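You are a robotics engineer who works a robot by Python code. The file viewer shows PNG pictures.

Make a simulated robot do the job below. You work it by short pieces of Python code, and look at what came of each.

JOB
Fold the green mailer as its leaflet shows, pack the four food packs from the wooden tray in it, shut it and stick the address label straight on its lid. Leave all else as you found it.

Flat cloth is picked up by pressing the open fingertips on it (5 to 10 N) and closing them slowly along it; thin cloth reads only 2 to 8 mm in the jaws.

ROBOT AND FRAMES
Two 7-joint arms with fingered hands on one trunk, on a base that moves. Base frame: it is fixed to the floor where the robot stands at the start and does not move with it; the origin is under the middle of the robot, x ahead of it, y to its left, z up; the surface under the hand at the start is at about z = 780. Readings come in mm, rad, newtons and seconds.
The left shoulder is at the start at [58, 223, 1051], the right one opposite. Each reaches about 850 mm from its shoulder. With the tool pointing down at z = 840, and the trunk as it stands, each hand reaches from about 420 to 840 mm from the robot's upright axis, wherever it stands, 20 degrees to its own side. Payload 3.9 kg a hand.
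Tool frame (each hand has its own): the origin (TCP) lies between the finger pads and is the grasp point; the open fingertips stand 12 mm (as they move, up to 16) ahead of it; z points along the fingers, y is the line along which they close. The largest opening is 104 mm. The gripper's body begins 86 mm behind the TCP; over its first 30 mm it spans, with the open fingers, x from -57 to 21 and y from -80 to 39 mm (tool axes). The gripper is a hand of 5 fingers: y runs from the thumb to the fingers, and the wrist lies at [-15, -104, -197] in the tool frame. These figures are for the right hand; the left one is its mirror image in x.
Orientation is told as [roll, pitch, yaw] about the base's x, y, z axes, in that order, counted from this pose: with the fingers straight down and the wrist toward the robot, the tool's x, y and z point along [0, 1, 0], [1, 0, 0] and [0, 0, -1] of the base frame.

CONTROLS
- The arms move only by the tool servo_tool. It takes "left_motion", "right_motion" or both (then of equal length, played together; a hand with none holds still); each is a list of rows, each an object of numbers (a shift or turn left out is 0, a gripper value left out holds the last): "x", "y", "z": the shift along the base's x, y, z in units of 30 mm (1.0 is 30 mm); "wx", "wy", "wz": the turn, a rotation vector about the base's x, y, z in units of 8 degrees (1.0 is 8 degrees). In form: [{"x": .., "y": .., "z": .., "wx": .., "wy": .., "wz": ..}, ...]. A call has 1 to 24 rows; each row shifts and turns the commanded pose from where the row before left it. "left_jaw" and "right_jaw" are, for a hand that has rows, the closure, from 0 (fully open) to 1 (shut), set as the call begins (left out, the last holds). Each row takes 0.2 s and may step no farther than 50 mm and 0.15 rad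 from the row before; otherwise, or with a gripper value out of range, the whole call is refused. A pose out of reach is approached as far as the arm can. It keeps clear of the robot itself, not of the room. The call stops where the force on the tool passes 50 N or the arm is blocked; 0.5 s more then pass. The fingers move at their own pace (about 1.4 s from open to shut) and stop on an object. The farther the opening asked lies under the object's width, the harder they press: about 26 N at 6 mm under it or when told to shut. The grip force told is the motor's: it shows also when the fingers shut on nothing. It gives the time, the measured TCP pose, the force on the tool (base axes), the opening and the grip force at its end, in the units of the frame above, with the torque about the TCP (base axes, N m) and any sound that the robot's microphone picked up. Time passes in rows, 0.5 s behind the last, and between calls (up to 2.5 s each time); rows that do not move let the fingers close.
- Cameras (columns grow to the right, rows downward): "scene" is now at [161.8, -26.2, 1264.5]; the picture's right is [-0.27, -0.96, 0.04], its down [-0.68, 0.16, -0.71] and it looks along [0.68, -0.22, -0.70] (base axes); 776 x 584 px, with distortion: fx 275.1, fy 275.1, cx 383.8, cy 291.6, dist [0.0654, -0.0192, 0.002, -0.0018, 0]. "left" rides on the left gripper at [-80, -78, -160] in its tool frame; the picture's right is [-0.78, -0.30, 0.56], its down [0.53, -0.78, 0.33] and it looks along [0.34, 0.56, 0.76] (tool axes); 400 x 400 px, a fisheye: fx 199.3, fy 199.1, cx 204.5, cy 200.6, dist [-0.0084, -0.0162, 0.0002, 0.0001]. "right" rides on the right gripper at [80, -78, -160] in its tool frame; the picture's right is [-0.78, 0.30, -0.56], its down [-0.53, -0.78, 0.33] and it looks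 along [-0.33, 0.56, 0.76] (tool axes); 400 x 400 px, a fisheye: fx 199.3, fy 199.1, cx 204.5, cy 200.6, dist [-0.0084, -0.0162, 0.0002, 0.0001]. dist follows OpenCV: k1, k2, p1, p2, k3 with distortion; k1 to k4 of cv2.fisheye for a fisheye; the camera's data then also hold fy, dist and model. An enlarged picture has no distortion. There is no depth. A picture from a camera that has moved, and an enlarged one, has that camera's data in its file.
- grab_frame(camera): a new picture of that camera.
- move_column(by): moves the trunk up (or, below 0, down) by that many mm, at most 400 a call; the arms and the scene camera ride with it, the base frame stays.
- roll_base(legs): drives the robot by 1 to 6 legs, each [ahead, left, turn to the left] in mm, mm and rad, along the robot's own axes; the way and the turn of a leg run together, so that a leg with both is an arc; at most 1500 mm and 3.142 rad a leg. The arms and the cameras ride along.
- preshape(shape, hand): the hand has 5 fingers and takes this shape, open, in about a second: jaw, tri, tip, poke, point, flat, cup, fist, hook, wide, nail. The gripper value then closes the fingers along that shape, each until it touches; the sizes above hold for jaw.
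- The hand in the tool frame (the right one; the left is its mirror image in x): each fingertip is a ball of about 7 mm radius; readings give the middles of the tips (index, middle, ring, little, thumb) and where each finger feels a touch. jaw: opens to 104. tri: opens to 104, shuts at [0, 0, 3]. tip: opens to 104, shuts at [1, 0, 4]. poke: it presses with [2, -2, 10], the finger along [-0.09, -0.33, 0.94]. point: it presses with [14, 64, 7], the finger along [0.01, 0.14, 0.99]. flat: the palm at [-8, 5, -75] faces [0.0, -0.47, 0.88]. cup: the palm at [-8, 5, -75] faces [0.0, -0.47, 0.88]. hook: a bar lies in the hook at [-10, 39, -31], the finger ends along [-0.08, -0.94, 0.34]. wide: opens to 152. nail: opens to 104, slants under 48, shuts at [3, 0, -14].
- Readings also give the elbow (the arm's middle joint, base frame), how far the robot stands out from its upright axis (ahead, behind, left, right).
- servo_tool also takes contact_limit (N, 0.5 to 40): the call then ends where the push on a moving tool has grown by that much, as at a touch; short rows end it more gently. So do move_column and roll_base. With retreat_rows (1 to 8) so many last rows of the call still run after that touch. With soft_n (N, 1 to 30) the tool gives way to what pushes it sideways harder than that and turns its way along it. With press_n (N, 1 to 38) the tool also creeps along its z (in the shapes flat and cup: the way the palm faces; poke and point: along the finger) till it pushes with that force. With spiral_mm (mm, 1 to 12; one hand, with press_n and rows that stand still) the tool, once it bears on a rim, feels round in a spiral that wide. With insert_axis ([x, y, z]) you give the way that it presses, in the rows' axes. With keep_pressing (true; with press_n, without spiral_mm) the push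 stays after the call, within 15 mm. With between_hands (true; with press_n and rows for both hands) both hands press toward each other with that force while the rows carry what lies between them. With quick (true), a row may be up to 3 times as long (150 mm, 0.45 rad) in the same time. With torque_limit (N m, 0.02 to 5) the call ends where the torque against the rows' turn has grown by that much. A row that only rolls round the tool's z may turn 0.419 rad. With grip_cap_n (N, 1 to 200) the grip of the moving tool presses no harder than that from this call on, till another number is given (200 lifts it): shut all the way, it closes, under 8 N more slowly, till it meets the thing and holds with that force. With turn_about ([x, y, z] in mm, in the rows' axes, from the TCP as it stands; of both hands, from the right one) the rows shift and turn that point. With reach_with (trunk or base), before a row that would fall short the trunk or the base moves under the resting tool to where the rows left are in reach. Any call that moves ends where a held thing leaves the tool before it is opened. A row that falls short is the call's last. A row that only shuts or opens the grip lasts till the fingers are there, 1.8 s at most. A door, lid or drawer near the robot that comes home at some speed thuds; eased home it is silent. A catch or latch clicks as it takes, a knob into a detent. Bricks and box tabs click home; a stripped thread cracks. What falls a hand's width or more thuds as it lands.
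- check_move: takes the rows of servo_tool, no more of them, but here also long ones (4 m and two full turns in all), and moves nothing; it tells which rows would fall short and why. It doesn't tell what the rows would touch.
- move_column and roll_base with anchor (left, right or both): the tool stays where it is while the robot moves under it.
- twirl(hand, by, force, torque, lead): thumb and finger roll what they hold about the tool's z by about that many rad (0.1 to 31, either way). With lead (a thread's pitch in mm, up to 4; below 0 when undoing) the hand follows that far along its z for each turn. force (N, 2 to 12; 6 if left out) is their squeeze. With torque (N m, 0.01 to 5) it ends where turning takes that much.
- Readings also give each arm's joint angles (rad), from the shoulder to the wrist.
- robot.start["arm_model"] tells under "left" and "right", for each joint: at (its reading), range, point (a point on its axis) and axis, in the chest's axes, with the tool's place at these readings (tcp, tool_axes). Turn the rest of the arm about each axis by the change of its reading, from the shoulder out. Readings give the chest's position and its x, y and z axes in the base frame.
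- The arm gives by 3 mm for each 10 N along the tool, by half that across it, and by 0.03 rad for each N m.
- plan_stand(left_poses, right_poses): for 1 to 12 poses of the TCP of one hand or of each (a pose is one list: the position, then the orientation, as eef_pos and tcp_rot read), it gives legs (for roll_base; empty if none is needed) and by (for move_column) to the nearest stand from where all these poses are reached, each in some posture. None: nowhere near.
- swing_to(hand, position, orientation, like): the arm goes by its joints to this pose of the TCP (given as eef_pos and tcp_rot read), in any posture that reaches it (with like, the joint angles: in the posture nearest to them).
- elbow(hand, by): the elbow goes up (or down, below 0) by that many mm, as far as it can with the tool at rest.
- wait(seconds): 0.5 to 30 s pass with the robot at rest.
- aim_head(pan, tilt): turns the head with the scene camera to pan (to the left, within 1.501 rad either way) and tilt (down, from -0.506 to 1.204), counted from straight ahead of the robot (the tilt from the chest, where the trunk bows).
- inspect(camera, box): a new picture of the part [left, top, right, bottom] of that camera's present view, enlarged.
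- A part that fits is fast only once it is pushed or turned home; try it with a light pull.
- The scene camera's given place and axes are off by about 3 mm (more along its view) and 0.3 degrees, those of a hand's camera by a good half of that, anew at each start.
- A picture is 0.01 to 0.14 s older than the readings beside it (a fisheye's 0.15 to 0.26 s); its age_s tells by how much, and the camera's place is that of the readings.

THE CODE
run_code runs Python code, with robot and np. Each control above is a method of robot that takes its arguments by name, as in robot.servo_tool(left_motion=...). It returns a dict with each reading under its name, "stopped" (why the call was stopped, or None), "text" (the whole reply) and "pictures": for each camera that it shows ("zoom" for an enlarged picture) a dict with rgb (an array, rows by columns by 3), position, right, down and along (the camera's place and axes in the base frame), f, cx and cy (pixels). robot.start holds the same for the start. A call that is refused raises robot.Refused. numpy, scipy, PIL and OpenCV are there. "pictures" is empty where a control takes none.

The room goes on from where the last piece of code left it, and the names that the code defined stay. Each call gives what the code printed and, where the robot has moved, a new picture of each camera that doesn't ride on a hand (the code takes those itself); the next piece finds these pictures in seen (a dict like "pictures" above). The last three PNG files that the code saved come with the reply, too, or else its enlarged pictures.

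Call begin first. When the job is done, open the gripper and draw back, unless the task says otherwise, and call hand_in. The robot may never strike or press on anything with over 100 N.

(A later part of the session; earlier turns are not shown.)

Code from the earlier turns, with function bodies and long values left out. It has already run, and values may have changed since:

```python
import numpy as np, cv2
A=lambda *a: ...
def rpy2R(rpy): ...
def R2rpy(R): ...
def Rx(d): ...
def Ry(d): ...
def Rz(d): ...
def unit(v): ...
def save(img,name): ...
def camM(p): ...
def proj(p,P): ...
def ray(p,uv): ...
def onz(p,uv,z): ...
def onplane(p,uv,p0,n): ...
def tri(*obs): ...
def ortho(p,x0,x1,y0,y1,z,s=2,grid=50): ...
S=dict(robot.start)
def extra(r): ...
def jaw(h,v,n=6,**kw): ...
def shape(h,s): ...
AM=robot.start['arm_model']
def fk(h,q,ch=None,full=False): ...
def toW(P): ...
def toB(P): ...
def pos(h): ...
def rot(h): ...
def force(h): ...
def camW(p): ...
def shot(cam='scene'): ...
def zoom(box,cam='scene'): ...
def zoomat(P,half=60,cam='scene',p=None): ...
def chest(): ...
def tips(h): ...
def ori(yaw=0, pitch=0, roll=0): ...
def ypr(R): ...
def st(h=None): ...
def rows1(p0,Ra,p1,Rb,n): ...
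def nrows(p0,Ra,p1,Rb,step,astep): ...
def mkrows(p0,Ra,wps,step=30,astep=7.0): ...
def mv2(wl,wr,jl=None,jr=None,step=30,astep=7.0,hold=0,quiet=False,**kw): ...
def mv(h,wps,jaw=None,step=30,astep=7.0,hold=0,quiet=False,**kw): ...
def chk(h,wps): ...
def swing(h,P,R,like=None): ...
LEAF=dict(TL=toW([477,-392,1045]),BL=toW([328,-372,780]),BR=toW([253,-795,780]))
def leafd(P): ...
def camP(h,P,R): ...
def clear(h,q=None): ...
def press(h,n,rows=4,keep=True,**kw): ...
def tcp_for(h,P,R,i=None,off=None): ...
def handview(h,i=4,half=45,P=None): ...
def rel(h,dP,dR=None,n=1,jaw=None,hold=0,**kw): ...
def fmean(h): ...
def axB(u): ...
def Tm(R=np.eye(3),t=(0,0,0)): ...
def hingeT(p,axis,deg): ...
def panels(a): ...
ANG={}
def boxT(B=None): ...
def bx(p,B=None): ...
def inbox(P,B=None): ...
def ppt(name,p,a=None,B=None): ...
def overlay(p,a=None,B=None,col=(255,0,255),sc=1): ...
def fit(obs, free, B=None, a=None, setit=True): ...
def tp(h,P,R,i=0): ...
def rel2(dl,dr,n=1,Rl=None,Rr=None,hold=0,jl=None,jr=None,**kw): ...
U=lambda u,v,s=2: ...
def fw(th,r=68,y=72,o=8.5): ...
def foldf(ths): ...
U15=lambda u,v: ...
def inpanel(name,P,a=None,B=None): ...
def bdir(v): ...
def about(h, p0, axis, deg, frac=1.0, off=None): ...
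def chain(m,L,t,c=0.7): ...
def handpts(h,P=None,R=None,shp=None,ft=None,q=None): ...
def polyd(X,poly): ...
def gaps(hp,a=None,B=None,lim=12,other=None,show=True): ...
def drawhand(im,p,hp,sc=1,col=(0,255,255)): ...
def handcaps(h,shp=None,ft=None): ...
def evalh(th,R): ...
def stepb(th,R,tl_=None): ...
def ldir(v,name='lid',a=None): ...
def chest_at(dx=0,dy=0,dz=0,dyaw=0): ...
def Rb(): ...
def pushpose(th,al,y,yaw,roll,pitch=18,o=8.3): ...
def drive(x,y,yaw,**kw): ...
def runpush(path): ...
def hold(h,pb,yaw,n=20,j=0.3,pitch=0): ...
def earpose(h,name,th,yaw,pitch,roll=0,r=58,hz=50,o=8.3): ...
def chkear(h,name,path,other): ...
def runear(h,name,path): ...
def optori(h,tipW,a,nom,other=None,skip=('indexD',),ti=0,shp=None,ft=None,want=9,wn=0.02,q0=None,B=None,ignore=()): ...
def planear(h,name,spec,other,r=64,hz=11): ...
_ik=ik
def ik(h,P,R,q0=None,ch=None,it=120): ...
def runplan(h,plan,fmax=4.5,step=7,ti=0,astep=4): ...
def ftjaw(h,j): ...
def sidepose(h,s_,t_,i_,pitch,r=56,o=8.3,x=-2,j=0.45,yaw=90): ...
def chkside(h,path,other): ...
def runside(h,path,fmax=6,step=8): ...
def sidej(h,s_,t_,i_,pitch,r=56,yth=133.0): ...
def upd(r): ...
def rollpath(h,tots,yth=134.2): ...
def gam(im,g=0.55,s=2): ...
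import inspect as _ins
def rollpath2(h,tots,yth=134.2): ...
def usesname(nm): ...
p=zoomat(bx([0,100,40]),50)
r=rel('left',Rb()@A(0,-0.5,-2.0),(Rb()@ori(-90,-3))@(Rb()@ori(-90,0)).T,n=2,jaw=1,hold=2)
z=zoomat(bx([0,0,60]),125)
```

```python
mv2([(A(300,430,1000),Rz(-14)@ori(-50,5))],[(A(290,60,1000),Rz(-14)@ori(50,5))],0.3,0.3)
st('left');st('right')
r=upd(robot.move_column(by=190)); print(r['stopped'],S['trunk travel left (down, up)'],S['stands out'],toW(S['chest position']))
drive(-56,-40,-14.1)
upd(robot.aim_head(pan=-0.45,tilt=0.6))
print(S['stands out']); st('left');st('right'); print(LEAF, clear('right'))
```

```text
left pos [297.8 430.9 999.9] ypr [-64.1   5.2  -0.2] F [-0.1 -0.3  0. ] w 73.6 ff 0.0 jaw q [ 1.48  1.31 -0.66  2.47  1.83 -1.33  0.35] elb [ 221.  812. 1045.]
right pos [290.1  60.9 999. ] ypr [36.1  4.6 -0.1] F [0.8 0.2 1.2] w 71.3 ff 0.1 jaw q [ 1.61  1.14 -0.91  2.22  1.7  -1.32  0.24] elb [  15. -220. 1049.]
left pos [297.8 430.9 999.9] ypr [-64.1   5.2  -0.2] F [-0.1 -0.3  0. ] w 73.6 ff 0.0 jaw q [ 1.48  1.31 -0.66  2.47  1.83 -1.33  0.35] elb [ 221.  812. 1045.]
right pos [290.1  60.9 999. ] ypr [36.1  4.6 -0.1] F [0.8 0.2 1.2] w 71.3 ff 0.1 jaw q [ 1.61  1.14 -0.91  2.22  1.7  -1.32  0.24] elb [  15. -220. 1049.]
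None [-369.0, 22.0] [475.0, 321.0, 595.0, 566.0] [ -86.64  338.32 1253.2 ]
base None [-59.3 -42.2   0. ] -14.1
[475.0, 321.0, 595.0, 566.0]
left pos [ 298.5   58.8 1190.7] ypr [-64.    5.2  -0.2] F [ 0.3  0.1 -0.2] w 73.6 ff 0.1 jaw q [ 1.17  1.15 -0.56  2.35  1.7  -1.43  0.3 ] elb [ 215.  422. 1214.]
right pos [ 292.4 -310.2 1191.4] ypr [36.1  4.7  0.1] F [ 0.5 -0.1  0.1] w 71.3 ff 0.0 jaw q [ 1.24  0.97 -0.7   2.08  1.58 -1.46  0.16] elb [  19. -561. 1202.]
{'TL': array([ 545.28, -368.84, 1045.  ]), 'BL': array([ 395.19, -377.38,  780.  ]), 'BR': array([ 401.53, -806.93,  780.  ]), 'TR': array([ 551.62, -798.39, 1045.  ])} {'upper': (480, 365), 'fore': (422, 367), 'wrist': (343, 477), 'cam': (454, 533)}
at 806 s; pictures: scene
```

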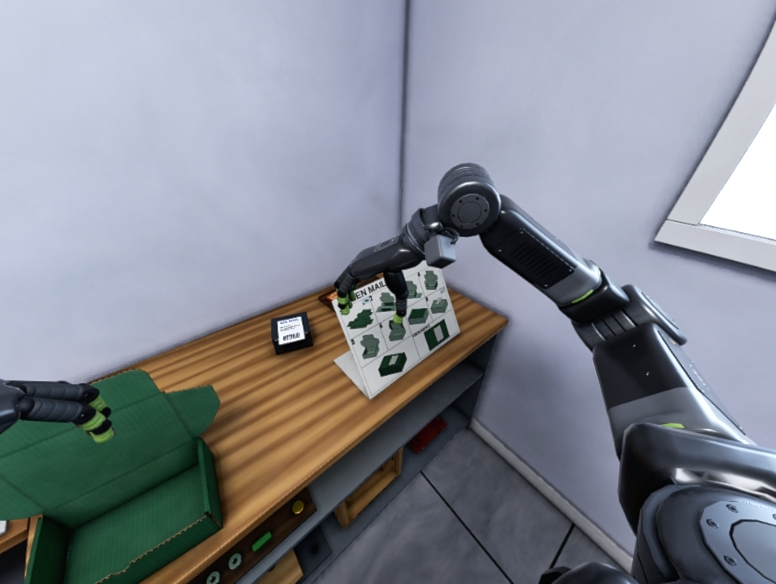

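```python
p=shot('scene')
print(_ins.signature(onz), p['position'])
print('table corner',onz(p,(508,320),780),'floor-wall',onz(p,(470,428),0),onz(p,(572,527),0),onz(p,(620,580),0))
print({k:v for k,v in robot.start.items() if k not in('pictures','arm_model','text')}.keys())
print(robot.start['text'][:3000])
upd(robot.aim_head(pan=0,tilt=1.2))
```

```text
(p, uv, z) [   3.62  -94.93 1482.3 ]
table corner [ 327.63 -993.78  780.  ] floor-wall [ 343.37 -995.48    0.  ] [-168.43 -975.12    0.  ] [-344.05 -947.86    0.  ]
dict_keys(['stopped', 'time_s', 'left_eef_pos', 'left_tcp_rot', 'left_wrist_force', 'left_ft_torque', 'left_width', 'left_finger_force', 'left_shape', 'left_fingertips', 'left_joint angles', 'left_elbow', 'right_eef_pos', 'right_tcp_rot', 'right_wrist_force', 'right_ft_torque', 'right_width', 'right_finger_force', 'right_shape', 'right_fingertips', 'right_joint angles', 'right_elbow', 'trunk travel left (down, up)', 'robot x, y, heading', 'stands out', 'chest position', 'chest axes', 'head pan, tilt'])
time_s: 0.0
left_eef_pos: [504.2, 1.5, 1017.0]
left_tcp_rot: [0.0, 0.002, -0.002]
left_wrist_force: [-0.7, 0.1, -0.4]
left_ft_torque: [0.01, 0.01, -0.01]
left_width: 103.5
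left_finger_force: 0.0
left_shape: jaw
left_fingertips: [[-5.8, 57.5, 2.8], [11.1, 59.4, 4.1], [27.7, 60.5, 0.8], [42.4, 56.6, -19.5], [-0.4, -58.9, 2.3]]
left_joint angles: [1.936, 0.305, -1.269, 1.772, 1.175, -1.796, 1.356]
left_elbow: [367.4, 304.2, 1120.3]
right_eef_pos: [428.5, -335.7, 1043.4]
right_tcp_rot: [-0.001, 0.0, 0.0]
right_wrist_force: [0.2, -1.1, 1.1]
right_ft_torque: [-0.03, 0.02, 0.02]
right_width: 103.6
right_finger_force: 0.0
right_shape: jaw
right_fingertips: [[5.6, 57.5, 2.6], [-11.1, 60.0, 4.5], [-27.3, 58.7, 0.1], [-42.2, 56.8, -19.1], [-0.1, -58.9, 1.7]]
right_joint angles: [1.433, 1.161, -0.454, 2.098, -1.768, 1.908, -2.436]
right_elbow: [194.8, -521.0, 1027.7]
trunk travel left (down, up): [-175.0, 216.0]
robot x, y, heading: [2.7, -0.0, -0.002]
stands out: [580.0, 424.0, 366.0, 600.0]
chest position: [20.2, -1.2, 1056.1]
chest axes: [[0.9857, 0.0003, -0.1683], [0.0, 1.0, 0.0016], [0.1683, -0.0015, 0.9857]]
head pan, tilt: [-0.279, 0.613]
at 808 s; pictures: scene
```

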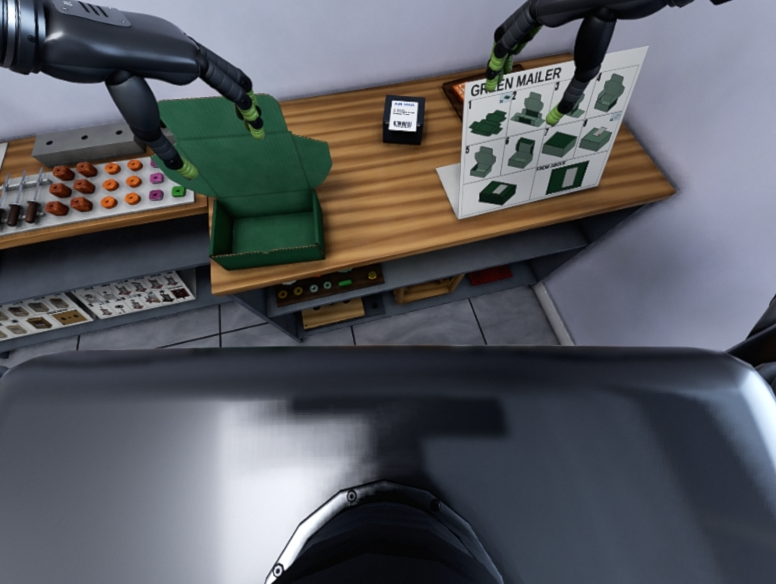

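```python
def base_local(P):
    o=toW(list(S['robot x, y, heading'][:2])+[0]); hd=np.degrees(S['robot x, y, heading'][2])+10.9
    return Rz(-hd)@(P-o)
CH=[]
def logch():
    c,Rc=chest(); hd=np.degrees(S['robot x, y, heading'][2])+10.9
    CH.append((base_local(c),Rz(-hd)@Rc)); print(CH[-1][0].round(),np.degrees(np.arcsin(-CH[-1][1][2,0])).round(1),S['stands out'],S['trunk travel left (down, up)'])
logch()
upd(robot.move_column(by=-90)); logch()
upd(robot.move_column(by=-90)); logch(); pA=shot('scene')
upd(robot.move_column(by=-100)); logch(); pB=shot('scene')
save(np.hstack([pA['rgb'],pB['rgb']]),'a.png')
```

```text
[ -27.    3. 1253.] 0.2 [475.0, 321.0, 595.0, 566.0] [-367.0, 24.0]
[ -14.    2. 1163.] 2.8 [475.0, 380.0, 593.0, 559.0] [-277.0, 114.0]
[  16.    1. 1069.] 8.6 [474.0, 420.0, 596.0, 563.0] [-187.0, 204.0]
[ 64.   3. 960.] 18.5 [474.0, 449.0, 601.0, 571.0] [-87.0, 304.0]
at 813 s; pictures: scene, a.png
```

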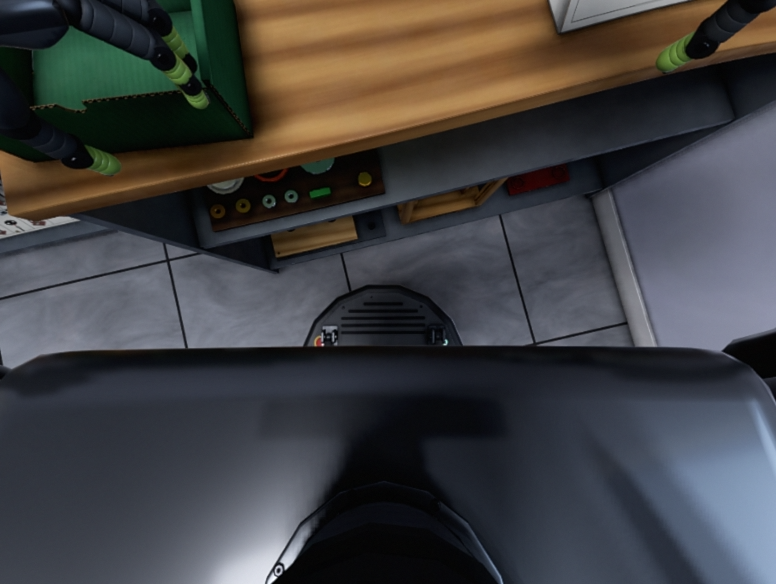

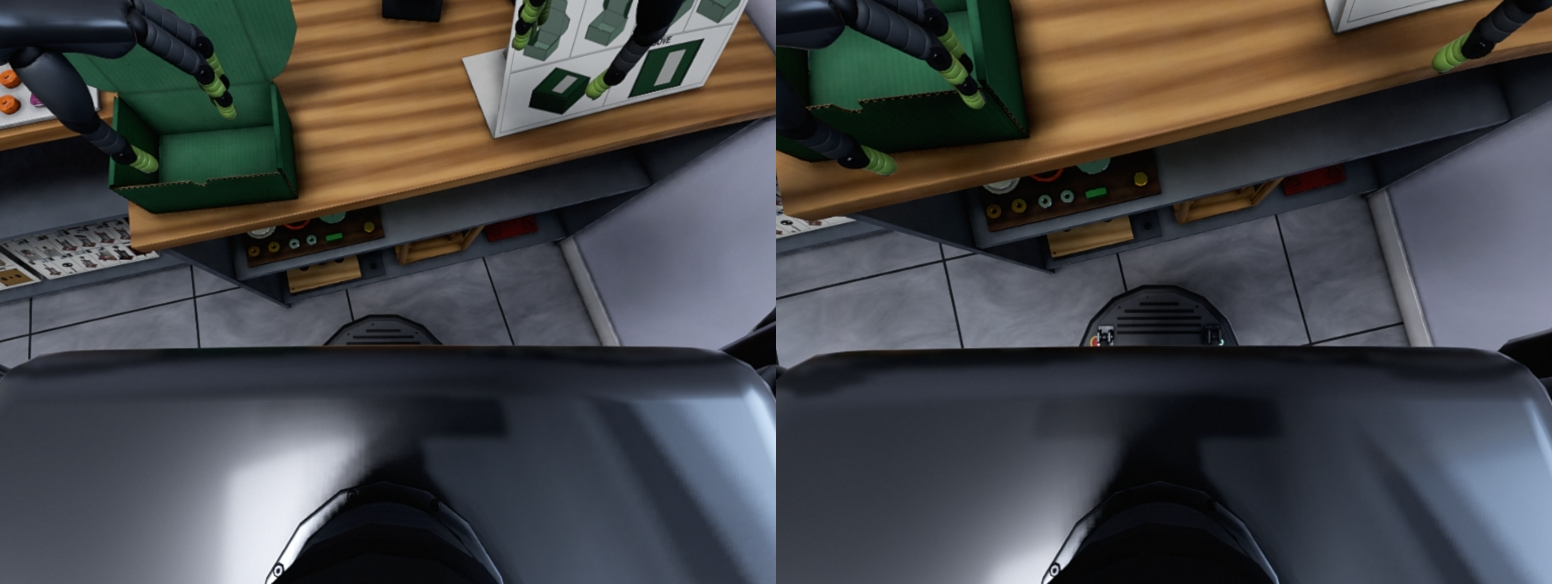

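```python
upd(robot.move_column(by=150))
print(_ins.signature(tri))
for zz in (150,250,330):
    print(zz,[base_local(onz(pp,uv,zz)).round() for pp,uv in ((pA,(378,314)),(pB,(378,285)),(pA,(324,344)),(pB,(305,344)),(pB,(462,344)))])
print('legs',onz(pB,(277,272),0).round(),onz(pB,(600,192),0).round(),onz(pA,(287,305),0).round())
PK={'M':A(857,-562,795),'S':A(743,-562,795),'B':A(791,-661,795),'D':A(777,-762,795)}
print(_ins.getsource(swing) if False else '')
def poseB(P,R):
    return [float(v) for v in toB(P)]+[float(v) for v in R2rpy(Rz(-10.9)@R)]
print(poseB(pos('left'),rot('left')),S['left_eef_pos'],S['left_tcp_rot'])
```

```text
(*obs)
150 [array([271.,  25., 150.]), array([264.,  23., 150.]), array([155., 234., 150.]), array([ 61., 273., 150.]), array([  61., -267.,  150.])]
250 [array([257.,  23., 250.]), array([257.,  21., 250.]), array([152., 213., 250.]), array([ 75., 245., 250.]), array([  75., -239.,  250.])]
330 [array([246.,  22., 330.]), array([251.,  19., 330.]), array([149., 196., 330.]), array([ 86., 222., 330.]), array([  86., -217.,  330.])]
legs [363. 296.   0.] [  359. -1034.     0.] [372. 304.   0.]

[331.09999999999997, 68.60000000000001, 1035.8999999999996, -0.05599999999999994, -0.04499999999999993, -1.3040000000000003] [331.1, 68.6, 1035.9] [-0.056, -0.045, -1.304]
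at 815 s; pictures: scene
```

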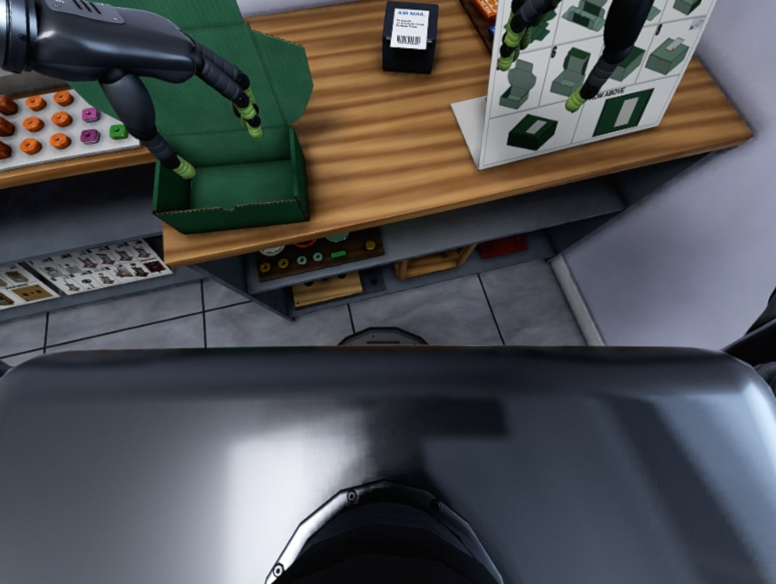

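```python
import time
t0=time.time(); ik('left',pos('left'),rot('left')); print(time.time()-t0)
for k,P in PK.items():
    r=robot.plan_stand(left_poses=[poseB(P,ori(-79,10))]); print(k,r['text'][:300])
```

```text
0.003420591354370117
M legs: [[225.0, -375.0, 0.0], [0.0, 0.0, -0.524]]
by: -200.0
S legs: [[150.0, -225.0, 0.0], [0.0, 0.0, -0.524]]
by: -200.0
B legs: [[225.0, -375.0, 0.0], [0.0, 0.0, -0.524]]
by: -200.0
D legs: [[225.0, -450.0, 0.0], [0.0, 0.0, -0.524]]
by: -200.0
at 815 s; pictures: scene
```

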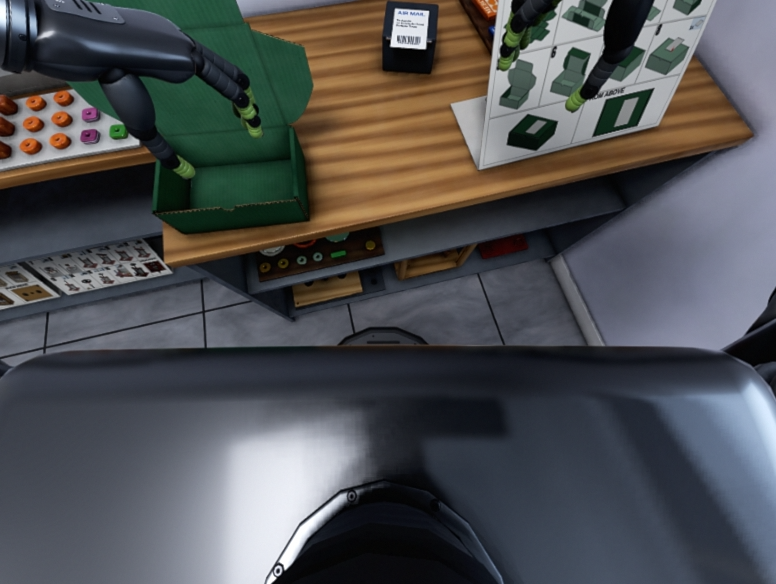

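```python
def chestat(x,y,hd,zc):
    zs=[c[2] for c,_ in CH][::-1]; xs=[c[0] for c,_ in CH][::-1]; bs=[np.degrees(np.arcsin(-R_[2,0])) for _,R_ in CH][::-1]
    return A(x,y,0)+Rz(hd)@A(np.interp(zc,zs,xs),2,zc), Rz(hd)@Ry(np.interp(zc,zs,bs))
print(Ry(10)@A(1,0,0))
def leafD(X):
    e1=LEAF['BR']-LEAF['BL']; e2=LEAF['TL']-LEAF['BL']; d=X-LEAF['BL']
    a=np.clip(d@e1/(e1@e1),0,1); b=np.clip(d@e2/(e2@e2),0,1); return np.linalg.norm(d-a[:,None]*e1-b[:,None]*e2,axis=1)
def armclear(h,q,ch=None):
    P,R,pts,_=fk(h,q,ch,True); t=np.linspace(0,1,12)[:,None]; m=1e9; mw=1e9
    for a,b,r in [(pts[1],pts[3],62),(pts[3],pts[5],55),(pts[5],P+R@A(0,-30,-110),42),(camP(h,P,R),camP(h,P,R),32)]:
        X=a+(b-a)*t; m=min(m,(leafD(X)-r).min()); mw=min(mw,(980-X[:,0]-r).min(),(X[:,1]+995-r).min(),(X[:,2]-850-r).min() if r>35 else 1e9)
    return m,mw,pts[3]
RNG=np.array(AM['left']['range'])
def swivel(h,P,R,ch,q0):
    q,e1,e2,_=ik(h,P,R,q0,ch)
    if e1>1.5 or e2>0.5: return []
    out=[(q,)+armclear(h,q,ch)]
    for sg in(1,-1):
        qq=q.copy(); last=None
        for k in range(14):
            Pq,Rq,pts,axs=fk(h,qq,ch,True); J=np.vstack([np.cross(axs,Pq-pts).T/300,axs.T]); n=np.linalg.svd(J)[2][-1]
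            if last is None: n=n*sg*np.sign(n[2])
            elif n@last<0: n=-n
            last=n; q2,e1,e2,_=_ik(h,P,R,qq+0.25*n,ch,8)
            if e1>1.5 or e2>0.5 or np.linalg.norm(q2-qq)<0.08: break
            qq=q2; (out.append if sg>0 else (lambda v:out.insert(0,v)))((qq,)+armclear(h,qq,ch))
    return out
t0=time.time(); res=[]
for y0 in(-200,-300,-400,-480):
  for hd in(-45,-65,-85):
    for zc in(1069,1163,1253):
        ch=chestat(50,y0,hd,zc); row=[]
        for k in 'MD':
            best=None
            for pit in (10,):
                o=swivel('left',PK[k],ori(-79,pit),ch,[0.6,1.3,-0.5,1.0,1.6,-1.0,-0.8])
                if o: best=(round(max(v[1] for v in o)),round(min(v[1] for v in o)),round(float(o[0][0][3]),2))
            row.append(best)
        if any(row): print(y0,hd,zc,row)
print(time.time()-t0)
```

```text
[ 0.98  0.   -0.17]
-200 -85 1069 [(65, -57, 0.72), (-49, -56, 0.27)]
-300 -65 1069 [(59, -61, 0.76), (-42, -57, 0.51)]
-300 -85 1069 [(32, 17, 0.94), (-28, -61, 0.99)]
-300 -85 1163 [(31, -61, 0.64), (-4, -56, 0.6)]
-400 -45 1069 [(9, -57, 0.47), (-46, -57, 0.27)]
-400 -65 1069 [(23, -58, 0.95), (-13, -59, 1.05)]
-400 -65 1163 [(7, -56, 0.53), (-3, -56, 0.62)]
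-400 -85 1069 [(-12, -53, 1.0), (-1, -56, 1.28)]
-400 -85 1163 [(-7, -44, 0.77), (29, -57, 1.03)]
-400 -85 1253 [None, (32, -48, 0.64)]
-480 -45 1069 [(-6, -60, 0.67), (-31, -58, 0.86)]
-480 -65 1069 [(-15, -16, 0.98), (-15, -58, 1.27)]
-480 -65 1163 [(-3, -57, 0.64), (19, -56, 0.96)]
-480 -65 1253 [None, (10, -48, 0.45)]
-480 -85 1069 [(-36, -57, 0.94), (4, -57, 1.41)]
-480 -85 1163 [(0, -57, 0.74), (37, 37, 1.21)]
-480 -85 1253 [None, (47, -49, 0.9)]
8.52800989151001
at 815 s; pictures: none, as the robot has not moved
```

```python
t0=time.time(); RES={k:[] for k in PK}
for k in PK:
  for y0 in(-120,-200,-280,-360,-440,-520):
    for hd in(-70,-90,-105):
      for zc in(1000,1069,1163,1240):
        ch=chestat(50,y0,hd,zc); sh=ch[0]+ch[1]@A(38,224,0)
        for pit,rol in((0,0),(15,0),(28,0)):
            R=ori(-79,pit,rol); w=PK[k]+R@A(15,-104,-197)
            if np.linalg.norm(w-sh)>612: continue
            o=swivel('left',PK[k],R,ch,[0.6,1.3,-0.5,1.0,1.6,-1.0,-0.8])
            if o:
                b=max(o,key=lambda v:v[1]); RES[k].append((round(b[1]),round(min(v[1] for v in o)),y0,hd,zc,pit,rol,b[0].round(2),b[3].round()))
  if time.time()-t0>200: break
for k in PK:
    print(k)
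    for r in sorted(RES[k],key=lambda v:-v[0])[:8]: print('  ',r)
print(time.time()-t0)
```

```text
M
   (150, -13, -120, -70, 1000, 28, 0, array([ 1.51,  1.09, -1.21,  0.69,  2.35, -0.67, -1.08]), array([ 612., -176.,  944.]))
   (127, -58, -200, -70, 1000, 28, 0, array([ 1.32,  1.34, -1.12,  0.96,  2.46, -0.63, -1.11]), array([ 616., -172.,  953.]))
   (116, 114, -120, -90, 1000, 28, 0, array([ 2.59,  1.72, -2.39,  0.85,  2.54, -0.68, -1.19]), array([ 603., -188.,  955.]))
   (113, -38, -200, -70, 1069, 28, 0, array([ 1.09,  1.12, -0.94,  0.66,  2.47, -0.69, -1.32]), array([ 597., -201.,  979.]))
   (105, -60, -200, -70, 1000, 15, 0, array([ 1.6 ,  1.26, -1.33,  0.85,  2.12, -0.83, -0.83]), array([ 619., -206.,  968.]))
   (91, -41, -120, -90, 1000, 15, 0, array([ 0.26,  1.52, -0.  ,  0.73,  2.21, -0.86, -0.92]), array([ 604., -223.,  972.]))
   (91, -59, -280, -70, 1069, 28, 0, array([ 0.67,  1.31, -0.62,  0.88,  2.58, -0.68, -1.37]), array([ 597., -204.,  987.]))
   (87, 80, -200, -90, 1069, 28, 0, array([ 2.58,  1.87, -2.5 ,  0.85,  2.61, -0.7 , -1.39]), array([ 593., -210.,  988.]))
S
   (119, -53, -120, -70, 1000, 28, 0, array([ 0.82,  1.17, -0.39,  1.41,  1.45, -0.6 , -0.28]), array([ 602., -102.,  885.]))
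   (119, -47, -120, -70, 1069, 28, 0, array([ 1.52,  1.19, -1.76,  1.19,  2.81, -0.16, -1.23]), array([ 607., -120., 1031.]))
   (119, 119, -120, -90, 1000, 28, 0, array([ 1.46,  1.9 , -1.57,  1.52,  2.82, -0.21, -1.18]), array([ 593., -123., 1021.]))
   (119, 119, -120, -90, 1069, 28, 0, array([ 2.12,  1.81, -2.31,  1.39,  2.64, -0.19, -1.18]), array([ 599., -122., 1026.]))
   (119, 82, -120, -105, 1000, 28, 0, array([ 1.99,  2.3 , -1.78,  1.47,  2.23, -0.48, -0.86]), array([ 548., -132.,  953.]))
   (119, 98, -120, -105, 1069, 28, 0, array([ 2.47,  2.36, -1.96,  1.39,  1.71, -0.66, -0.75]), array([ 531., -143.,  909.]))
   (119, 119, -200, -70, 1000, 28, 0, array([ 0.04,  1.65, -0.09,  1.59,  2.45, -0.19, -0.85]), array([ 607., -113., 1010.]))
   (119, -50, -200, -70, 1069, 28, 0, array([ 0.94,  1.4 , -1.11,  1.41,  2.43, -0.19, -1.  ]), array([ 602., -118., 1018.]))
B
   (106, -58, -120, -70, 1000, 28, 0, array([ 1.45,  0.89, -0.96,  0.75,  1.83, -0.59, -0.72]), array([ 592., -232.,  919.]))
   (98, -59, -200, -70, 1000, 28, 0, array([ 1.36,  1.2 , -1.09,  1.11,  1.98, -0.48, -0.65]), array([ 615., -217.,  936.]))
   (90, -59, -120, -90, 1000, 28, 0, array([ 0.32,  1.39,  0.01,  1.03,  2.04, -0.52, -0.74]), array([ 599., -227.,  934.]))
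   (82, -56, -200, -70, 1069, 28, 0, array([ 1.17,  1.  , -1.05,  0.83,  2.21, -0.47, -1.  ]), array([ 590., -239.,  972.]))
   (78, -57, -120, -90, 1069, 28, 0, array([ 0.61,  1.22, -0.35,  0.79,  2.12, -0.51, -0.99]), array([ 582., -244.,  964.]))
   (77, -50, -440, -90, 1240, 0, 0, array([-0.88,  1.35,  0.15,  0.98,  2.79, -0.5 , -1.35]), array([ 597., -412., 1180.]))
   (72, -59, -200, -70, 1000, 15, 0, array([ 1.57,  1.11, -1.22,  0.97,  1.77, -0.75, -0.47]), array([ 613., -254.,  954.]))
   (71, -54, -360, -90, 1240, 0, 0, array([ 0.23,  1.4 , -0.99,  0.81,  2.83, -0.5 , -1.26]), array([ 596., -400., 1170.]))
D
   (78, -49, -520, -90, 1240, 0, 0, array([-0.87,  1.39,  0.1 ,  1.04,  2.81, -0.43, -1.32]), array([ 599., -502., 1188.]))
   (70, -53, -440, -90, 1240, 0, 0, array([ 0.43,  1.4 , -1.2 ,  0.86,  2.81, -0.45, -1.2 ]), array([ 596., -490., 1174.]))
   (69, -56, -520, -90, 1163, 0, 0, array([ 1.16,  1.8 , -1.91,  1.25,  2.82, -0.43, -1.22]), array([ 600., -491., 1179.]))
   (65, -46, -520, -105, 1240, 0, 0, array([ 1.84,  2.12, -2.53,  1.04,  2.74, -0.51, -1.37]), array([ 580., -518., 1182.]))
   (62, 34, -440, -90, 1163, 0, 0, array([ 0.08,  1.64, -0.85,  1.1 ,  2.83, -0.43, -1.1 ]), array([ 605., -477., 1170.]))
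   (61, -50, -440, -105, 1163, 0, 0, array([ 1.45,  1.98, -2.19,  1.13,  2.81, -0.48, -1.19]), array([ 589., -491., 1168.]))
   (61, -48, -520, -70, 1240, 0, 0, array([ 1.17,  1.11, -1.96,  0.79,  2.81, -0.49, -1.22]), array([ 585., -495., 1168.]))
   (60, -56, -520, -105, 1163, 0, 0, array([ 1.47,  2.16, -2.21,  1.22,  2.82, -0.52, -1.32]), array([ 578., -511., 1174.]))
35.57594847679138
at 815 s; pictures: none, as the robot has not moved
```

```python
print([ (r_,(ori(-79,0,r_)@A(15,-104,-197)).round()) for r_ in(-20,20)])
t0=time.time(); RES={k:[] for k in PK}
for k in PK:
  for y0 in(-120,-200,-280,-360,-440,-520):
    for hd in(-70,-90):
      for zc in(1000,1069,1163,1240):
        ch=chestat(50,y0,hd,zc); sh=ch[0]+ch[1]@A(38,224,0)
        for pit,rol in((4,0),(4,15),(4,-15)):
            R=ori(-79,pit,rol); w=PK[k]+R@A(15,-104,-197)
            if np.linalg.norm(w-sh)>612: continue
            o=swivel('left',PK[k],R,ch,[0.6,1.3,-0.5,1.0,1.6,-1.0,-0.8])
            if o:
                b=max(o,key=lambda v:v[1]); RES[k].append((round(b[1]),round(min(v[1] for v in o)),y0,hd,zc,pit,rol,b[0].round(2),b[3].round()))
for k in PK:
    print(k)
    for r in sorted([v for v in RES[k] if v[6]==0],key=lambda v:-v[0])[:6]: print('  ',r)
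    for r in sorted([v for v in RES[k] if v[6]!=0],key=lambda v:-v[0])[:4]: print('  ',r)
print(time.time()-t0)
```

```text
[(-20, array([ 60., 118., 180.])), (20, array([-72.,  92., 190.]))]
M
   (73, -57, -200, -70, 1000, 4, 0, array([ 1.76,  1.13, -1.45,  0.67,  1.97, -1.02, -0.75]), array([ 616., -250.,  982.]))
   (50, -58, -280, -70, 1000, 4, 0, array([ 1.91,  1.38, -1.7 ,  0.93,  2.08, -0.97, -0.76]), array([ 618., -248.,  993.]))
   (45, -60, -280, -70, 1069, 4, 0, array([ 1.23,  1.2 , -1.02,  0.72,  1.92, -0.98, -0.87]), array([ 605., -266., 1009.]))
   (39, 21, -200, -90, 1000, 4, 0, array([ 2.09,  1.69, -1.78,  0.81,  2.01, -1.05, -0.81]), array([ 604., -265.,  981.]))
   (39, -55, -200, -90, 1069, 4, 0, array([ 0.11,  1.43,  0.06,  0.67,  2.01, -0.96, -0.91]), array([ 601., -272., 1017.]))
   (21, -57, -360, -70, 1069, 4, 0, array([ 0.96,  1.43, -0.93,  0.91,  2.12, -0.92, -0.94]), array([ 602., -273., 1029.]))
   (103, -55, -120, -70, 1000, 4, 15, array([ 1.58,  0.93, -0.96,  0.68,  1.31, -0.97, -0.62]), array([ 599., -229.,  950.]))
   (102, -58, -200, -70, 1000, 4, 15, array([ 1.61,  1.25, -1.26,  1.03,  1.54, -0.87, -0.51]), array([ 619., -211.,  969.]))
   (92, 54, -120, -90, 1000, 4, 15, array([ 2.72,  1.58, -2.47,  0.94,  1.72, -0.81, -0.6 ]), array([ 604., -222.,  987.]))
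   (89, -57, -200, -70, 1069, 4, 15, array([ 1.24,  1.06, -0.94,  0.81,  1.44, -0.82, -0.65]), array([ 597., -228.,  993.]))
S
   (103, -55, -120, -70, 1000, 4, 0, array([ 1.23,  0.98, -0.52,  1.16,  1.2 , -1.2 , -0.24]), array([ 599., -187.,  897.]))
   (103, 60, -120, -90, 1000, 4, 0, array([ 2.71,  1.79, -2.22,  1.35,  1.51, -1.04, -0.24]), array([ 600., -176.,  938.]))
   (103, -55, -200, -70, 1000, 4, 0, array([ 1.63,  1.39, -1.35,  1.41,  1.65, -0.89, -0.18]), array([ 618., -164.,  979.]))
   (97, -59, -200, -70, 1069, 4, 0, array([ 0.78,  1.05, -0.34,  1.25,  1.27, -1.07, -0.31]), array([ 585., -184.,  939.]))
   (95, 61, -280, -70, 1000, 4, 0, array([ 2.06,  1.62, -1.8 ,  1.58,  1.73, -0.87, -0.26]), array([ 601., -172.,  986.]))
   (93, -58, -280, -70, 1069, 4, 0, array([ 0.31,  1.18,  0.06,  1.45,  1.37, -1.05, -0.33]), array([ 579., -187.,  943.]))
   (126, -57, -120, -70, 1000, 4, -15, array([ 1.44,  1.03, -0.85,  0.92,  1.66, -1.15, -0.34]), array([ 607., -191.,  932.]))
   (122, -59, -200, -70, 1000, 4, -15, array([ 1.75,  1.35, -1.52,  1.19,  2.06, -0.94, -0.39]), array([ 619., -179.,  984.]))
   (115, 85, -120, -90, 1000, 4, -15, array([ 2.56,  1.71, -2.19,  1.11,  1.96, -1.04, -0.41]), array([ 603., -190.,  962.]))
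   (109, -58, -200, -70, 1069, 4, -15, array([ 0.99,  1.1 , -0.64,  1.  ,  1.71, -1.06, -0.45]), array([ 595., -196.,  969.]))
B
   (66, -50, -440, -90, 1240, 4, 0, array([-0.89,  1.28,  0.22,  0.98,  2.8 , -0.5 , -1.43]), array([ 592., -396., 1169.]))
   (62, -58, -360, -90, 1240, 4, 0, array([-0.08,  1.36, -0.6 ,  0.84,  2.83, -0.48, -1.34]), array([ 595., -382., 1160.]))
   (59, -49, -520, -70, 1240, 4, 0, array([ 0.64,  1.33, -1.33,  0.92,  2.82, -0.54, -1.46]), array([ 583., -404., 1165.]))
   (53, -49, -440, -70, 1240, 4, 0, array([ 0.99,  1.16, -1.69,  0.76,  2.83, -0.53, -1.35]), array([ 584., -390., 1154.]))
   (53, -55, -440, -90, 1163, 4, 0, array([ 1.5 ,  1.87, -2.17,  1.2 ,  2.82, -0.48, -1.33]), array([ 594., -382., 1159.]))
   (52, -57, -520, -90, 1163, 4, 0, array([ 1.54,  2.04, -2.2 ,  1.24,  2.83, -0.57, -1.46]), array([ 576., -409., 1160.]))
   (85, 81, -440, -90, 1240, 4, 15, array([-0.79,  1.69, -0.57,  1.25,  1.62,  0.43,  0.19]), array([ 603., -485., 1247.]))
   (71, -21, -360, -90, 1163, 4, 15, array([ 0.51,  1.72, -1.34,  1.34,  2.99, -0.06, -1.42]), array([ 604., -374., 1190.]))
   (69, -50, -360, -90, 1240, 4, 15, array([-0.28,  1.46, -0.54,  1.12,  2.82, -0.07, -1.39]), array([ 601., -376., 1190.]))
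   (63, -52, -440, -90, 1163, 4, 15, array([ 1.24,  1.9 , -2.01,  1.44,  2.76, -0.1 , -1.37]), array([ 592., -378., 1186.]))
D
   (68, -49, -520, -90, 1240, 4, 0, array([-0.88,  1.32,  0.19,  1.05,  2.81, -0.43, -1.4 ]), array([ 595., -484., 1175.]))
   (64, -53, -440, -90, 1240, 4, 0, array([ 0.09,  1.38, -0.79,  0.88,  2.83, -0.42, -1.29]), array([ 596., -473., 1165.]))
   (58, -54, -520, -90, 1163, 4, 0, array([ 1.41,  1.84, -2.1 ,  1.26,  2.83, -0.42, -1.29]), array([ 597., -472., 1166.]))
   (54, -49, -520, -70, 1240, 4, 0, array([ 1.05,  1.14, -1.77,  0.82,  2.82, -0.47, -1.3 ]), array([ 585., -478., 1159.]))
   (53, 32, -440, -90, 1163, 4, 0, array([ 1.1 ,  1.64, -1.8 ,  1.13,  2.83, -0.4 , -1.17]), array([ 605., -458., 1159.]))
   (49, -57, -520, -70, 1163, 4, 0, array([ 1.69,  1.29, -2.36,  1.1 ,  2.79, -0.42, -1.15]), array([ 599., -458., 1154.]))
   (77, 73, -520, -90, 1240, 4, 15, array([-0.84,  1.7 , -0.47,  1.29,  1.73,  0.38,  0.07]), array([ 603., -570., 1249.]))
   (66, 6, -440, -90, 1163, 4, 15, array([ 0.14,  1.72, -0.99,  1.36,  2.77, -0.01, -1.14]), array([ 603., -472., 1195.]))
   (65, -52, -440, -90, 1240, 4, 15, array([ 0.31,  1.48, -1.16,  1.15,  2.8 , -0.02, -1.3 ]), array([ 601., -475., 1196.]))
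   (63, -53, -520, -90, 1163, 4, 15, array([ 1.06,  1.86, -1.87,  1.49,  3.  , -0.03, -1.55]), array([ 596., -477., 1195.]))
20.378777027130127
at 815 s; pictures: none, as the robot has not moved
```

```python
upd(robot.move_column(by=130)); logch()
ims=[]
for pan in(1.5,-1.5):
    upd(robot.aim_head(pan=pan,tilt=0.45)); ims.append(shot('scene'))
save(np.hstack([i['rgb'] for i in ims]),'a.png')
upd(robot.aim_head(pan=0,tilt=0.7))
CH.pop()
```

```text
[ -26.    4. 1252.] 0.2 [475.0, 321.0, 584.0, 552.0] [-367.0, 24.0]
at 825 s; pictures: scene, a.png
```

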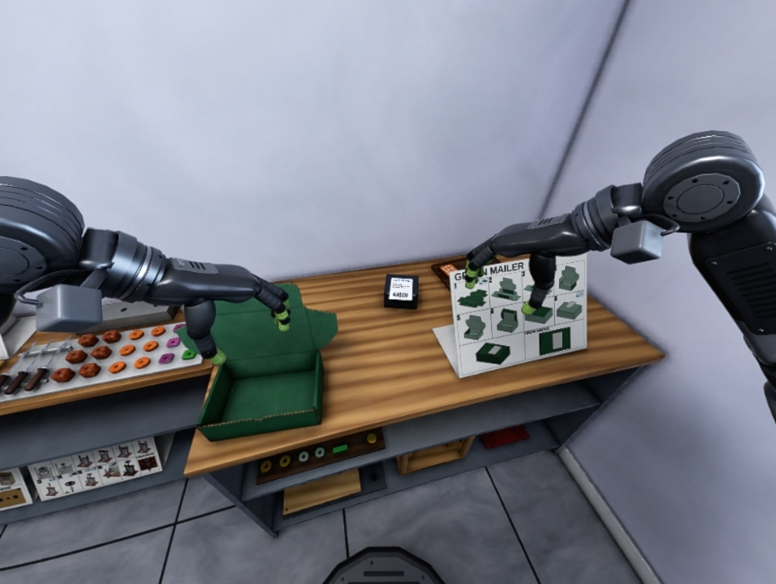

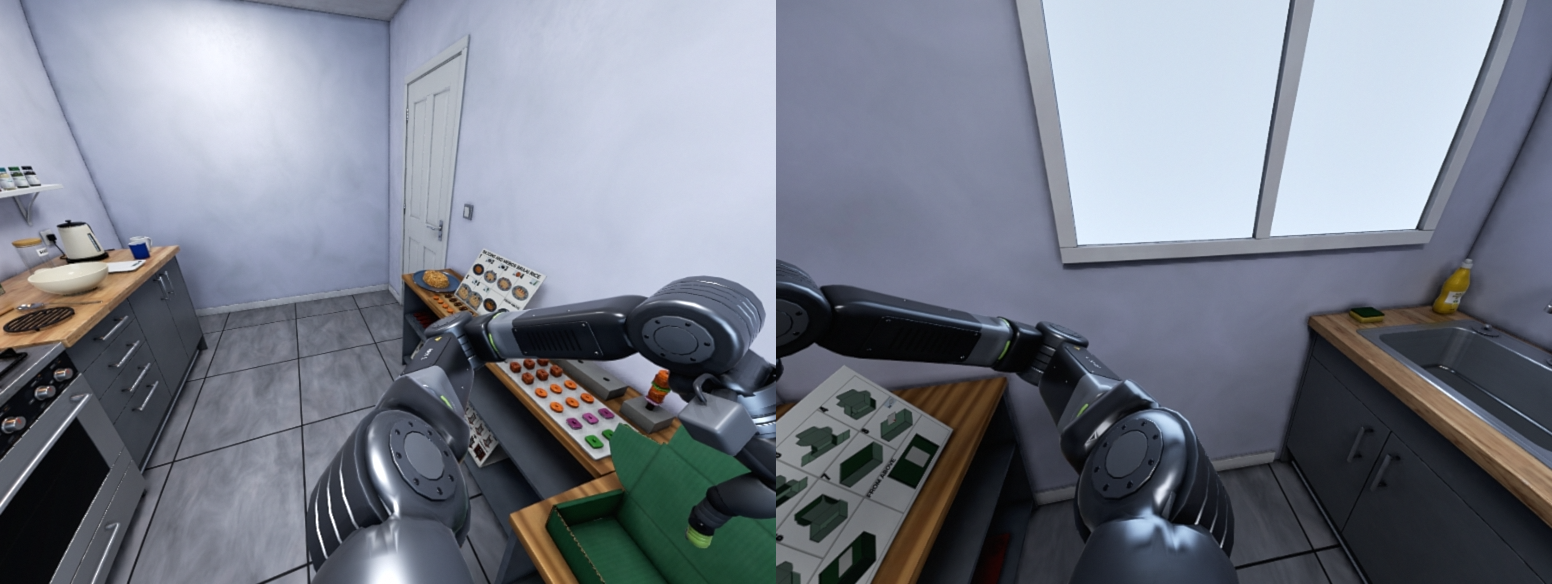

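```python
print(onz(ims[1],(506,462),0).round(),onz(ims[1],(533,320),900).round(),onz(ims[1],(776,497),900).round(),onz(ims[0],(198,352),0).round(),onz(ims[0],(180,246),900).round(),onz(ims[0],(62,343),900).round())
# refit box
z=zoomat(bx([0,0,150]),110); save(overlay(z,sc=2),'a.png')
```

```text
[-908. -980.   -0.] [-848. -982.  900.] [-890. -321.  900.] [-932. 2376.    0.] [-826. 2422.  900.] [-842. 1189.  900.]
at 825 s; pictures: a.png
```

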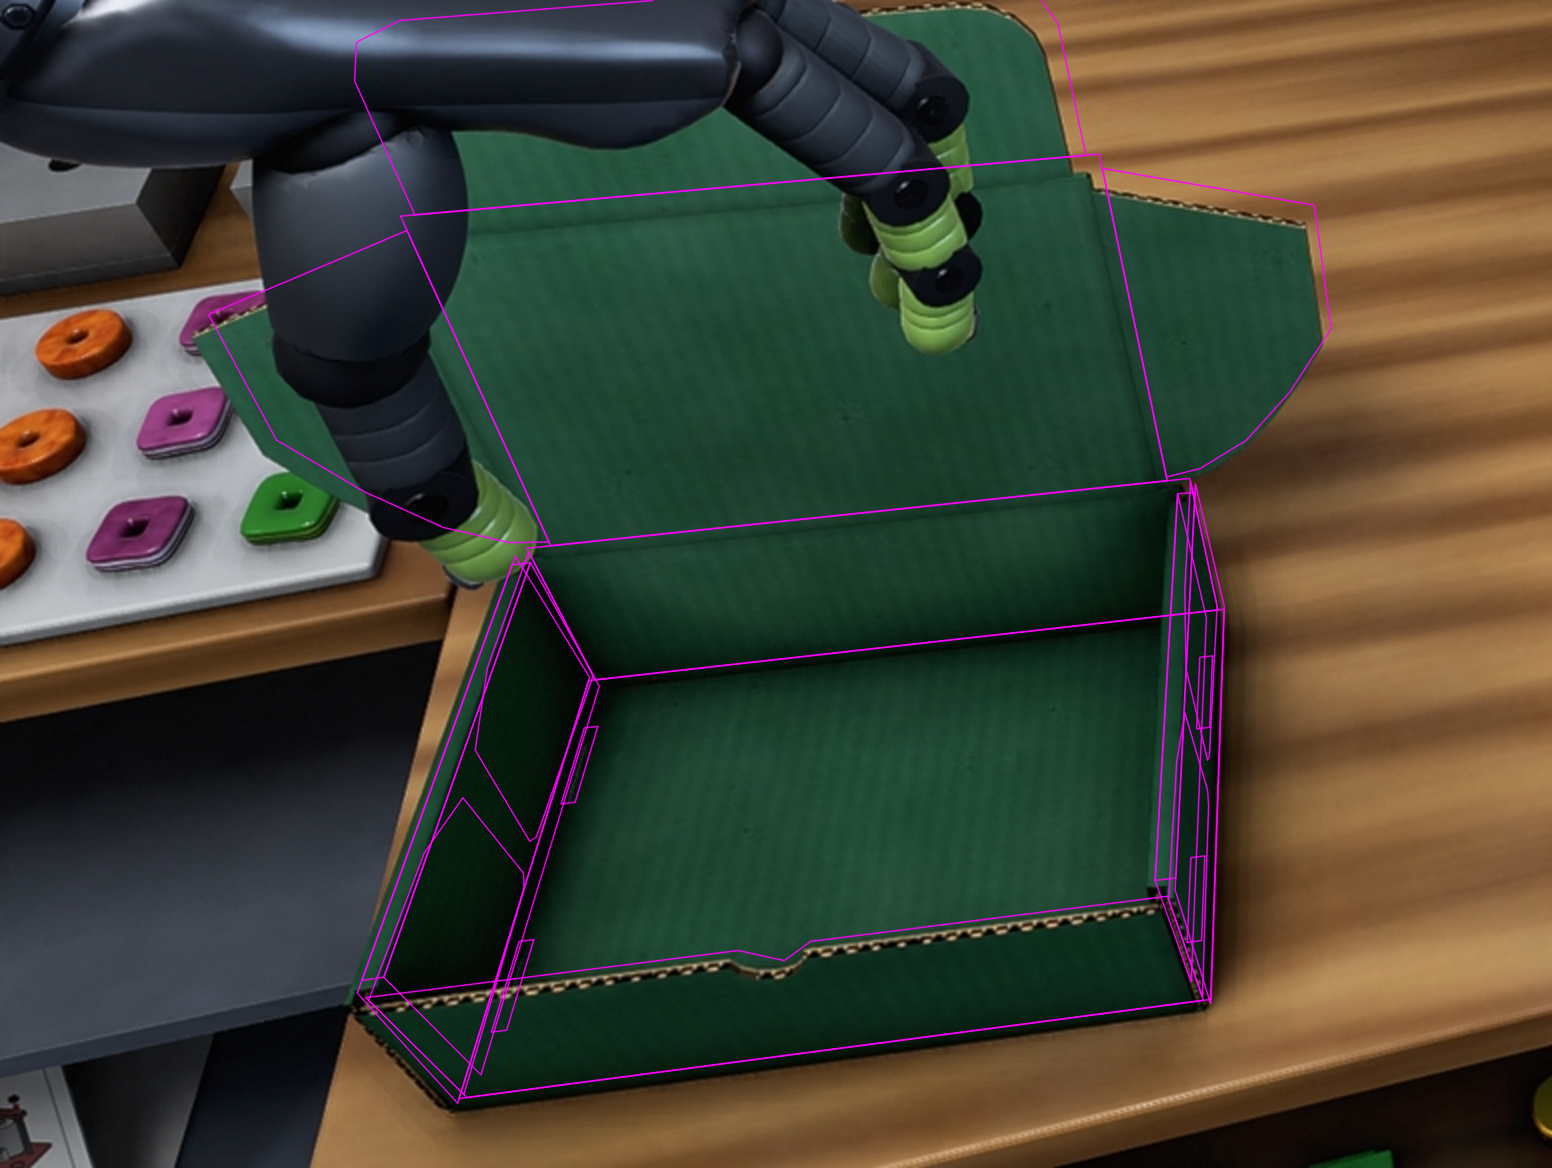

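```python
for (x0,y0,hd,zc) in [(50,-450,-90,1245),(50,-450,-90,1200),(50,-450,-80,1200)]:
  ch=chestat(x0,y0,hd,zc); print(x0,y0,hd,zc)
  for k in 'MSBD':
    for rol in(0,10,20):
        o=swivel('left',PK[k],ori(-79,3,rol),ch,[0.3,1.7,-1.5,1.1,0.3,0.5,1.3])
        if o:
            b=max(o,key=lambda v:v[1]); print('  ',k,rol,round(b[1]),b[0].round(2),b[3].round(),[round(v[1]) for v in o][::2])
```

```text
50 -450 -90 1245
   M 0 37 [-0.01  1.29 -1.7   0.31  0.99  1.06  1.26] [ 586. -458. 1136.] [30, 34, 37, 37, 36, 34, 29, 21, 12, 2]
   M 10 94 [-0.21  1.49 -1.36  0.77  1.09  0.76  0.84] [ 602. -457. 1200.] [92, 94, 94, 94, 94, 93, 90, 80, 65]
   M 20 98 [ 1.12  1.57 -2.7   1.    1.47  0.64  0.37] [ 604. -463. 1224.] [98, 98, 98, 98, 98, 98, 98, 98, 98, 98, 98, 98]
   S 0 90 [ 0.11  1.68 -1.71  1.29  1.31  0.75  0.58] [ 605. -457. 1259.] [87, 90, 90, 90, 90, 90, 88]
   S 10 74 [ 0.17  1.72 -1.73  1.45  1.62  0.65  0.15] [ 604. -454. 1273.] [33, 43, 49, 54, 59, 65, 70, 73, 74, 74, 73, 72, 70]
   S 20 52 [ 0.17  1.73 -1.72  1.57  1.98  0.67 -0.32] [ 603. -454. 1276.] [25, 27, 30, 36, 46, 51, 52, 52, 52, 51, 50]
   B 0 97 [ 1.18  1.54 -2.48  0.98  0.83  0.59  1.07] [ 604. -478. 1221.] [97, 97, 96, 96, 96, 95, 94, 90, 80, 63]
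   B 10 93 [-0.94  1.67 -0.45  1.17  1.35  0.47  0.52] [ 604. -492. 1244.] [90, 91, 91, 92, 92, 92, 93, 93]
   B 20 78 [-0.78  1.69 -0.6   1.31  1.91  0.43 -0.14] [ 603. -494. 1253.] [74, 76, 76, 77, 77, 77, 78, 76]
   D 0 82 [ 1.27  1.37 -2.47  0.89  0.68  0.47  1.3 ] [ 595. -531. 1206.] [82, 81, 79, 76, 72, 66, 55, 32, -2, -43, -48]
   D 10 78 [ 1.42  1.43 -2.52  1.08  0.93  0.21  0.86] [ 599. -516. 1219.] [78, 77, 76, 75, 74, 72, 69, 65, 57, 37, -14, -50]
   D 20 63 [ 1.45  1.45 -2.5   1.21 -0.75 -0.16  2.39] [ 601. -509. 1222.] [63, 62, 62, 61, 61, 60, 58, 55, 51, 37, -6, -49]
50 -450 -90 1200
   M 0 61 [-0.7   1.5  -0.81  0.63  0.84  0.97  1.19] [ 602. -454. 1161.] [58, 59, 60, 61, 61, 61, 59, 52, 37]
   M 10 95 [ 0.41  1.65 -1.95  0.93  1.1   0.76  0.82] [ 605. -459. 1203.] [90, 94, 95, 95, 95, 94, 92]
   M 20 97 [ 0.06  1.71 -1.63  1.13  1.46  0.65  0.37] [ 604. -467. 1223.] [12, 35, 52, 66, 77, 87, 94, 97, 97, 97, 96, 93]
   S 0 88 [ 0.2   1.81 -1.76  1.41  1.25  0.74  0.61] [ 599. -454. 1257.] [2, 22, 40, 56, 67, 77, 83, 87, 88, 87, 85, 81]
   S 10 71 [ 0.14  1.85 -1.69  1.56  1.58  0.67  0.19] [ 597. -458. 1270.] [12, 28, 38, 45, 50, 55, 61, 67, 70, 71, 71, 68, 63]
   S 20 36 [ 1.33  2.1  -2.29  1.68 -1.23 -0.16  2.41] [ 567. -317. 1227.] [36, 29, 26, 25, 23, 22, 20, 15, -1, -18]
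   B 0 98 [-0.52  1.74 -0.9   1.12  1.04  0.65  0.98] [ 602. -499. 1225.] [-32, 16, 49, 72, 83, 90, 94, 96, 97, 98, 97, 93]
   B 10 91 [-0.27  1.78 -1.09  1.3   1.33  0.47  0.54] [ 601. -492. 1243.] [4, 43, 61, 71, 77, 82, 85, 88, 90, 91, 91, 88, 80]
   B 20 72 [ 0.99  1.79 -1.98  1.43 -1.29 -0.15  2.75] [ 600. -420. 1223.] [-50, -42, -18, 33, 54, 59, 61, 62, 62, 63, 65, 67, 72]
   D 0 77 [ 1.66  1.56 -2.52  1.05  0.03  0.39  1.71] [ 604. -486. 1183.] [77, 77, 77, 76, 76, 76, 75, 70, 53, 25, -15, -47]
   D 10 79 [-0.84  1.79 -0.33  1.22  1.2   0.26  0.71] [ 598. -531. 1226.] [68, 70, 71, 72, 73, 74, 75, 76, 77, 78, 78, 72]
   D 20 64 [-0.67  1.75 -0.4   1.35 -0.78 -0.18  2.5 ] [ 600. -516. 1226.] [56, 57, 59, 60, 60, 61, 62, 63, 63, 64, 63]
50 -450 -80 1200
   M 0 59 [ 1.17  1.43 -2.48  0.63  0.61  0.88  1.3 ] [ 602. -420. 1159.] [59, 56, 53, 49, 44, 37, 24, 4, -19, -43, -47]
   M 10 93 [-1.12  1.73 -0.27  0.93  0.93  0.65  0.91] [ 605. -423. 1200.] [78, 79, 80, 81, 81, 82, 83, 86, 91]
   M 20 97 [-1.01  1.84 -0.51  1.13  1.48  0.59  0.39] [ 603. -447. 1223.] [72, 78, 83, 86, 88, 91, 93, 96, 97]
   S 0 88 [-0.56  1.86 -0.89  1.41  1.24  0.66  0.65] [ 600. -427. 1257.] [14, 28, 44, 56, 65, 72, 77, 82, 85, 87, 88, 86, 81]
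   S 10 71 [-0.49  1.89 -0.94  1.56  1.61  0.57  0.18] [ 597. -427. 1269.] [18, 33, 43, 48, 52, 55, 58, 62, 65, 68, 70, 71, 69, 64]
   S 20 48 [ 0.27  1.81 -1.44  1.67 -1.11 -0.37  2.57] [ 593. -361. 1256.] [-13, -6, -1, 12, 21, 26, 30, 33, 36, 40, 43, 46]
   B 0 80 [ 1.63  1.52 -2.48  1.07  0.01  0.45  1.62] [ 603. -403. 1184.] [80, 76, 74, 72, 70, 66, 59, 39, 7, -34, -51, -53]
   B 10 89 [-0.95  1.86 -0.27  1.25  1.19  0.36  0.66] [ 602. -457. 1232.] [72, 73, 74, 75, 75, 76, 77, 79, 83, 87, 89, 87]
   B 20 74 [-0.89  1.89 -0.33  1.39 -1.2  -0.32  2.96] [ 600. -461. 1242.] [59, 62, 63, 64, 65, 66, 66, 68, 69, 71, 74, 74]
   D 0 73 [ 1.58  1.25 -2.52  0.94  0.17  0.41  1.69] [ 599. -488. 1180.] [73, 69, 58, 47, 34, 19, -3, -33, -48, -50, -56, -49]
   D 10 70 [ 1.67  1.3  -2.52  1.12 -0.21  0.15  1.89] [ 602. -473. 1189.] [70, 68, 64, 59, 47, 34, 14, -18, -48, -50, -55, -47]
   D 20 58 [ 1.69  1.32 -2.52  1.26  0.52 -0.12  1.03] [ 602. -467. 1191.] [58, 56, 53, 49, 43, 30, 7, -34, -46, -57, -49, -44]
at 825 s; pictures: none, as the robot has not moved
```

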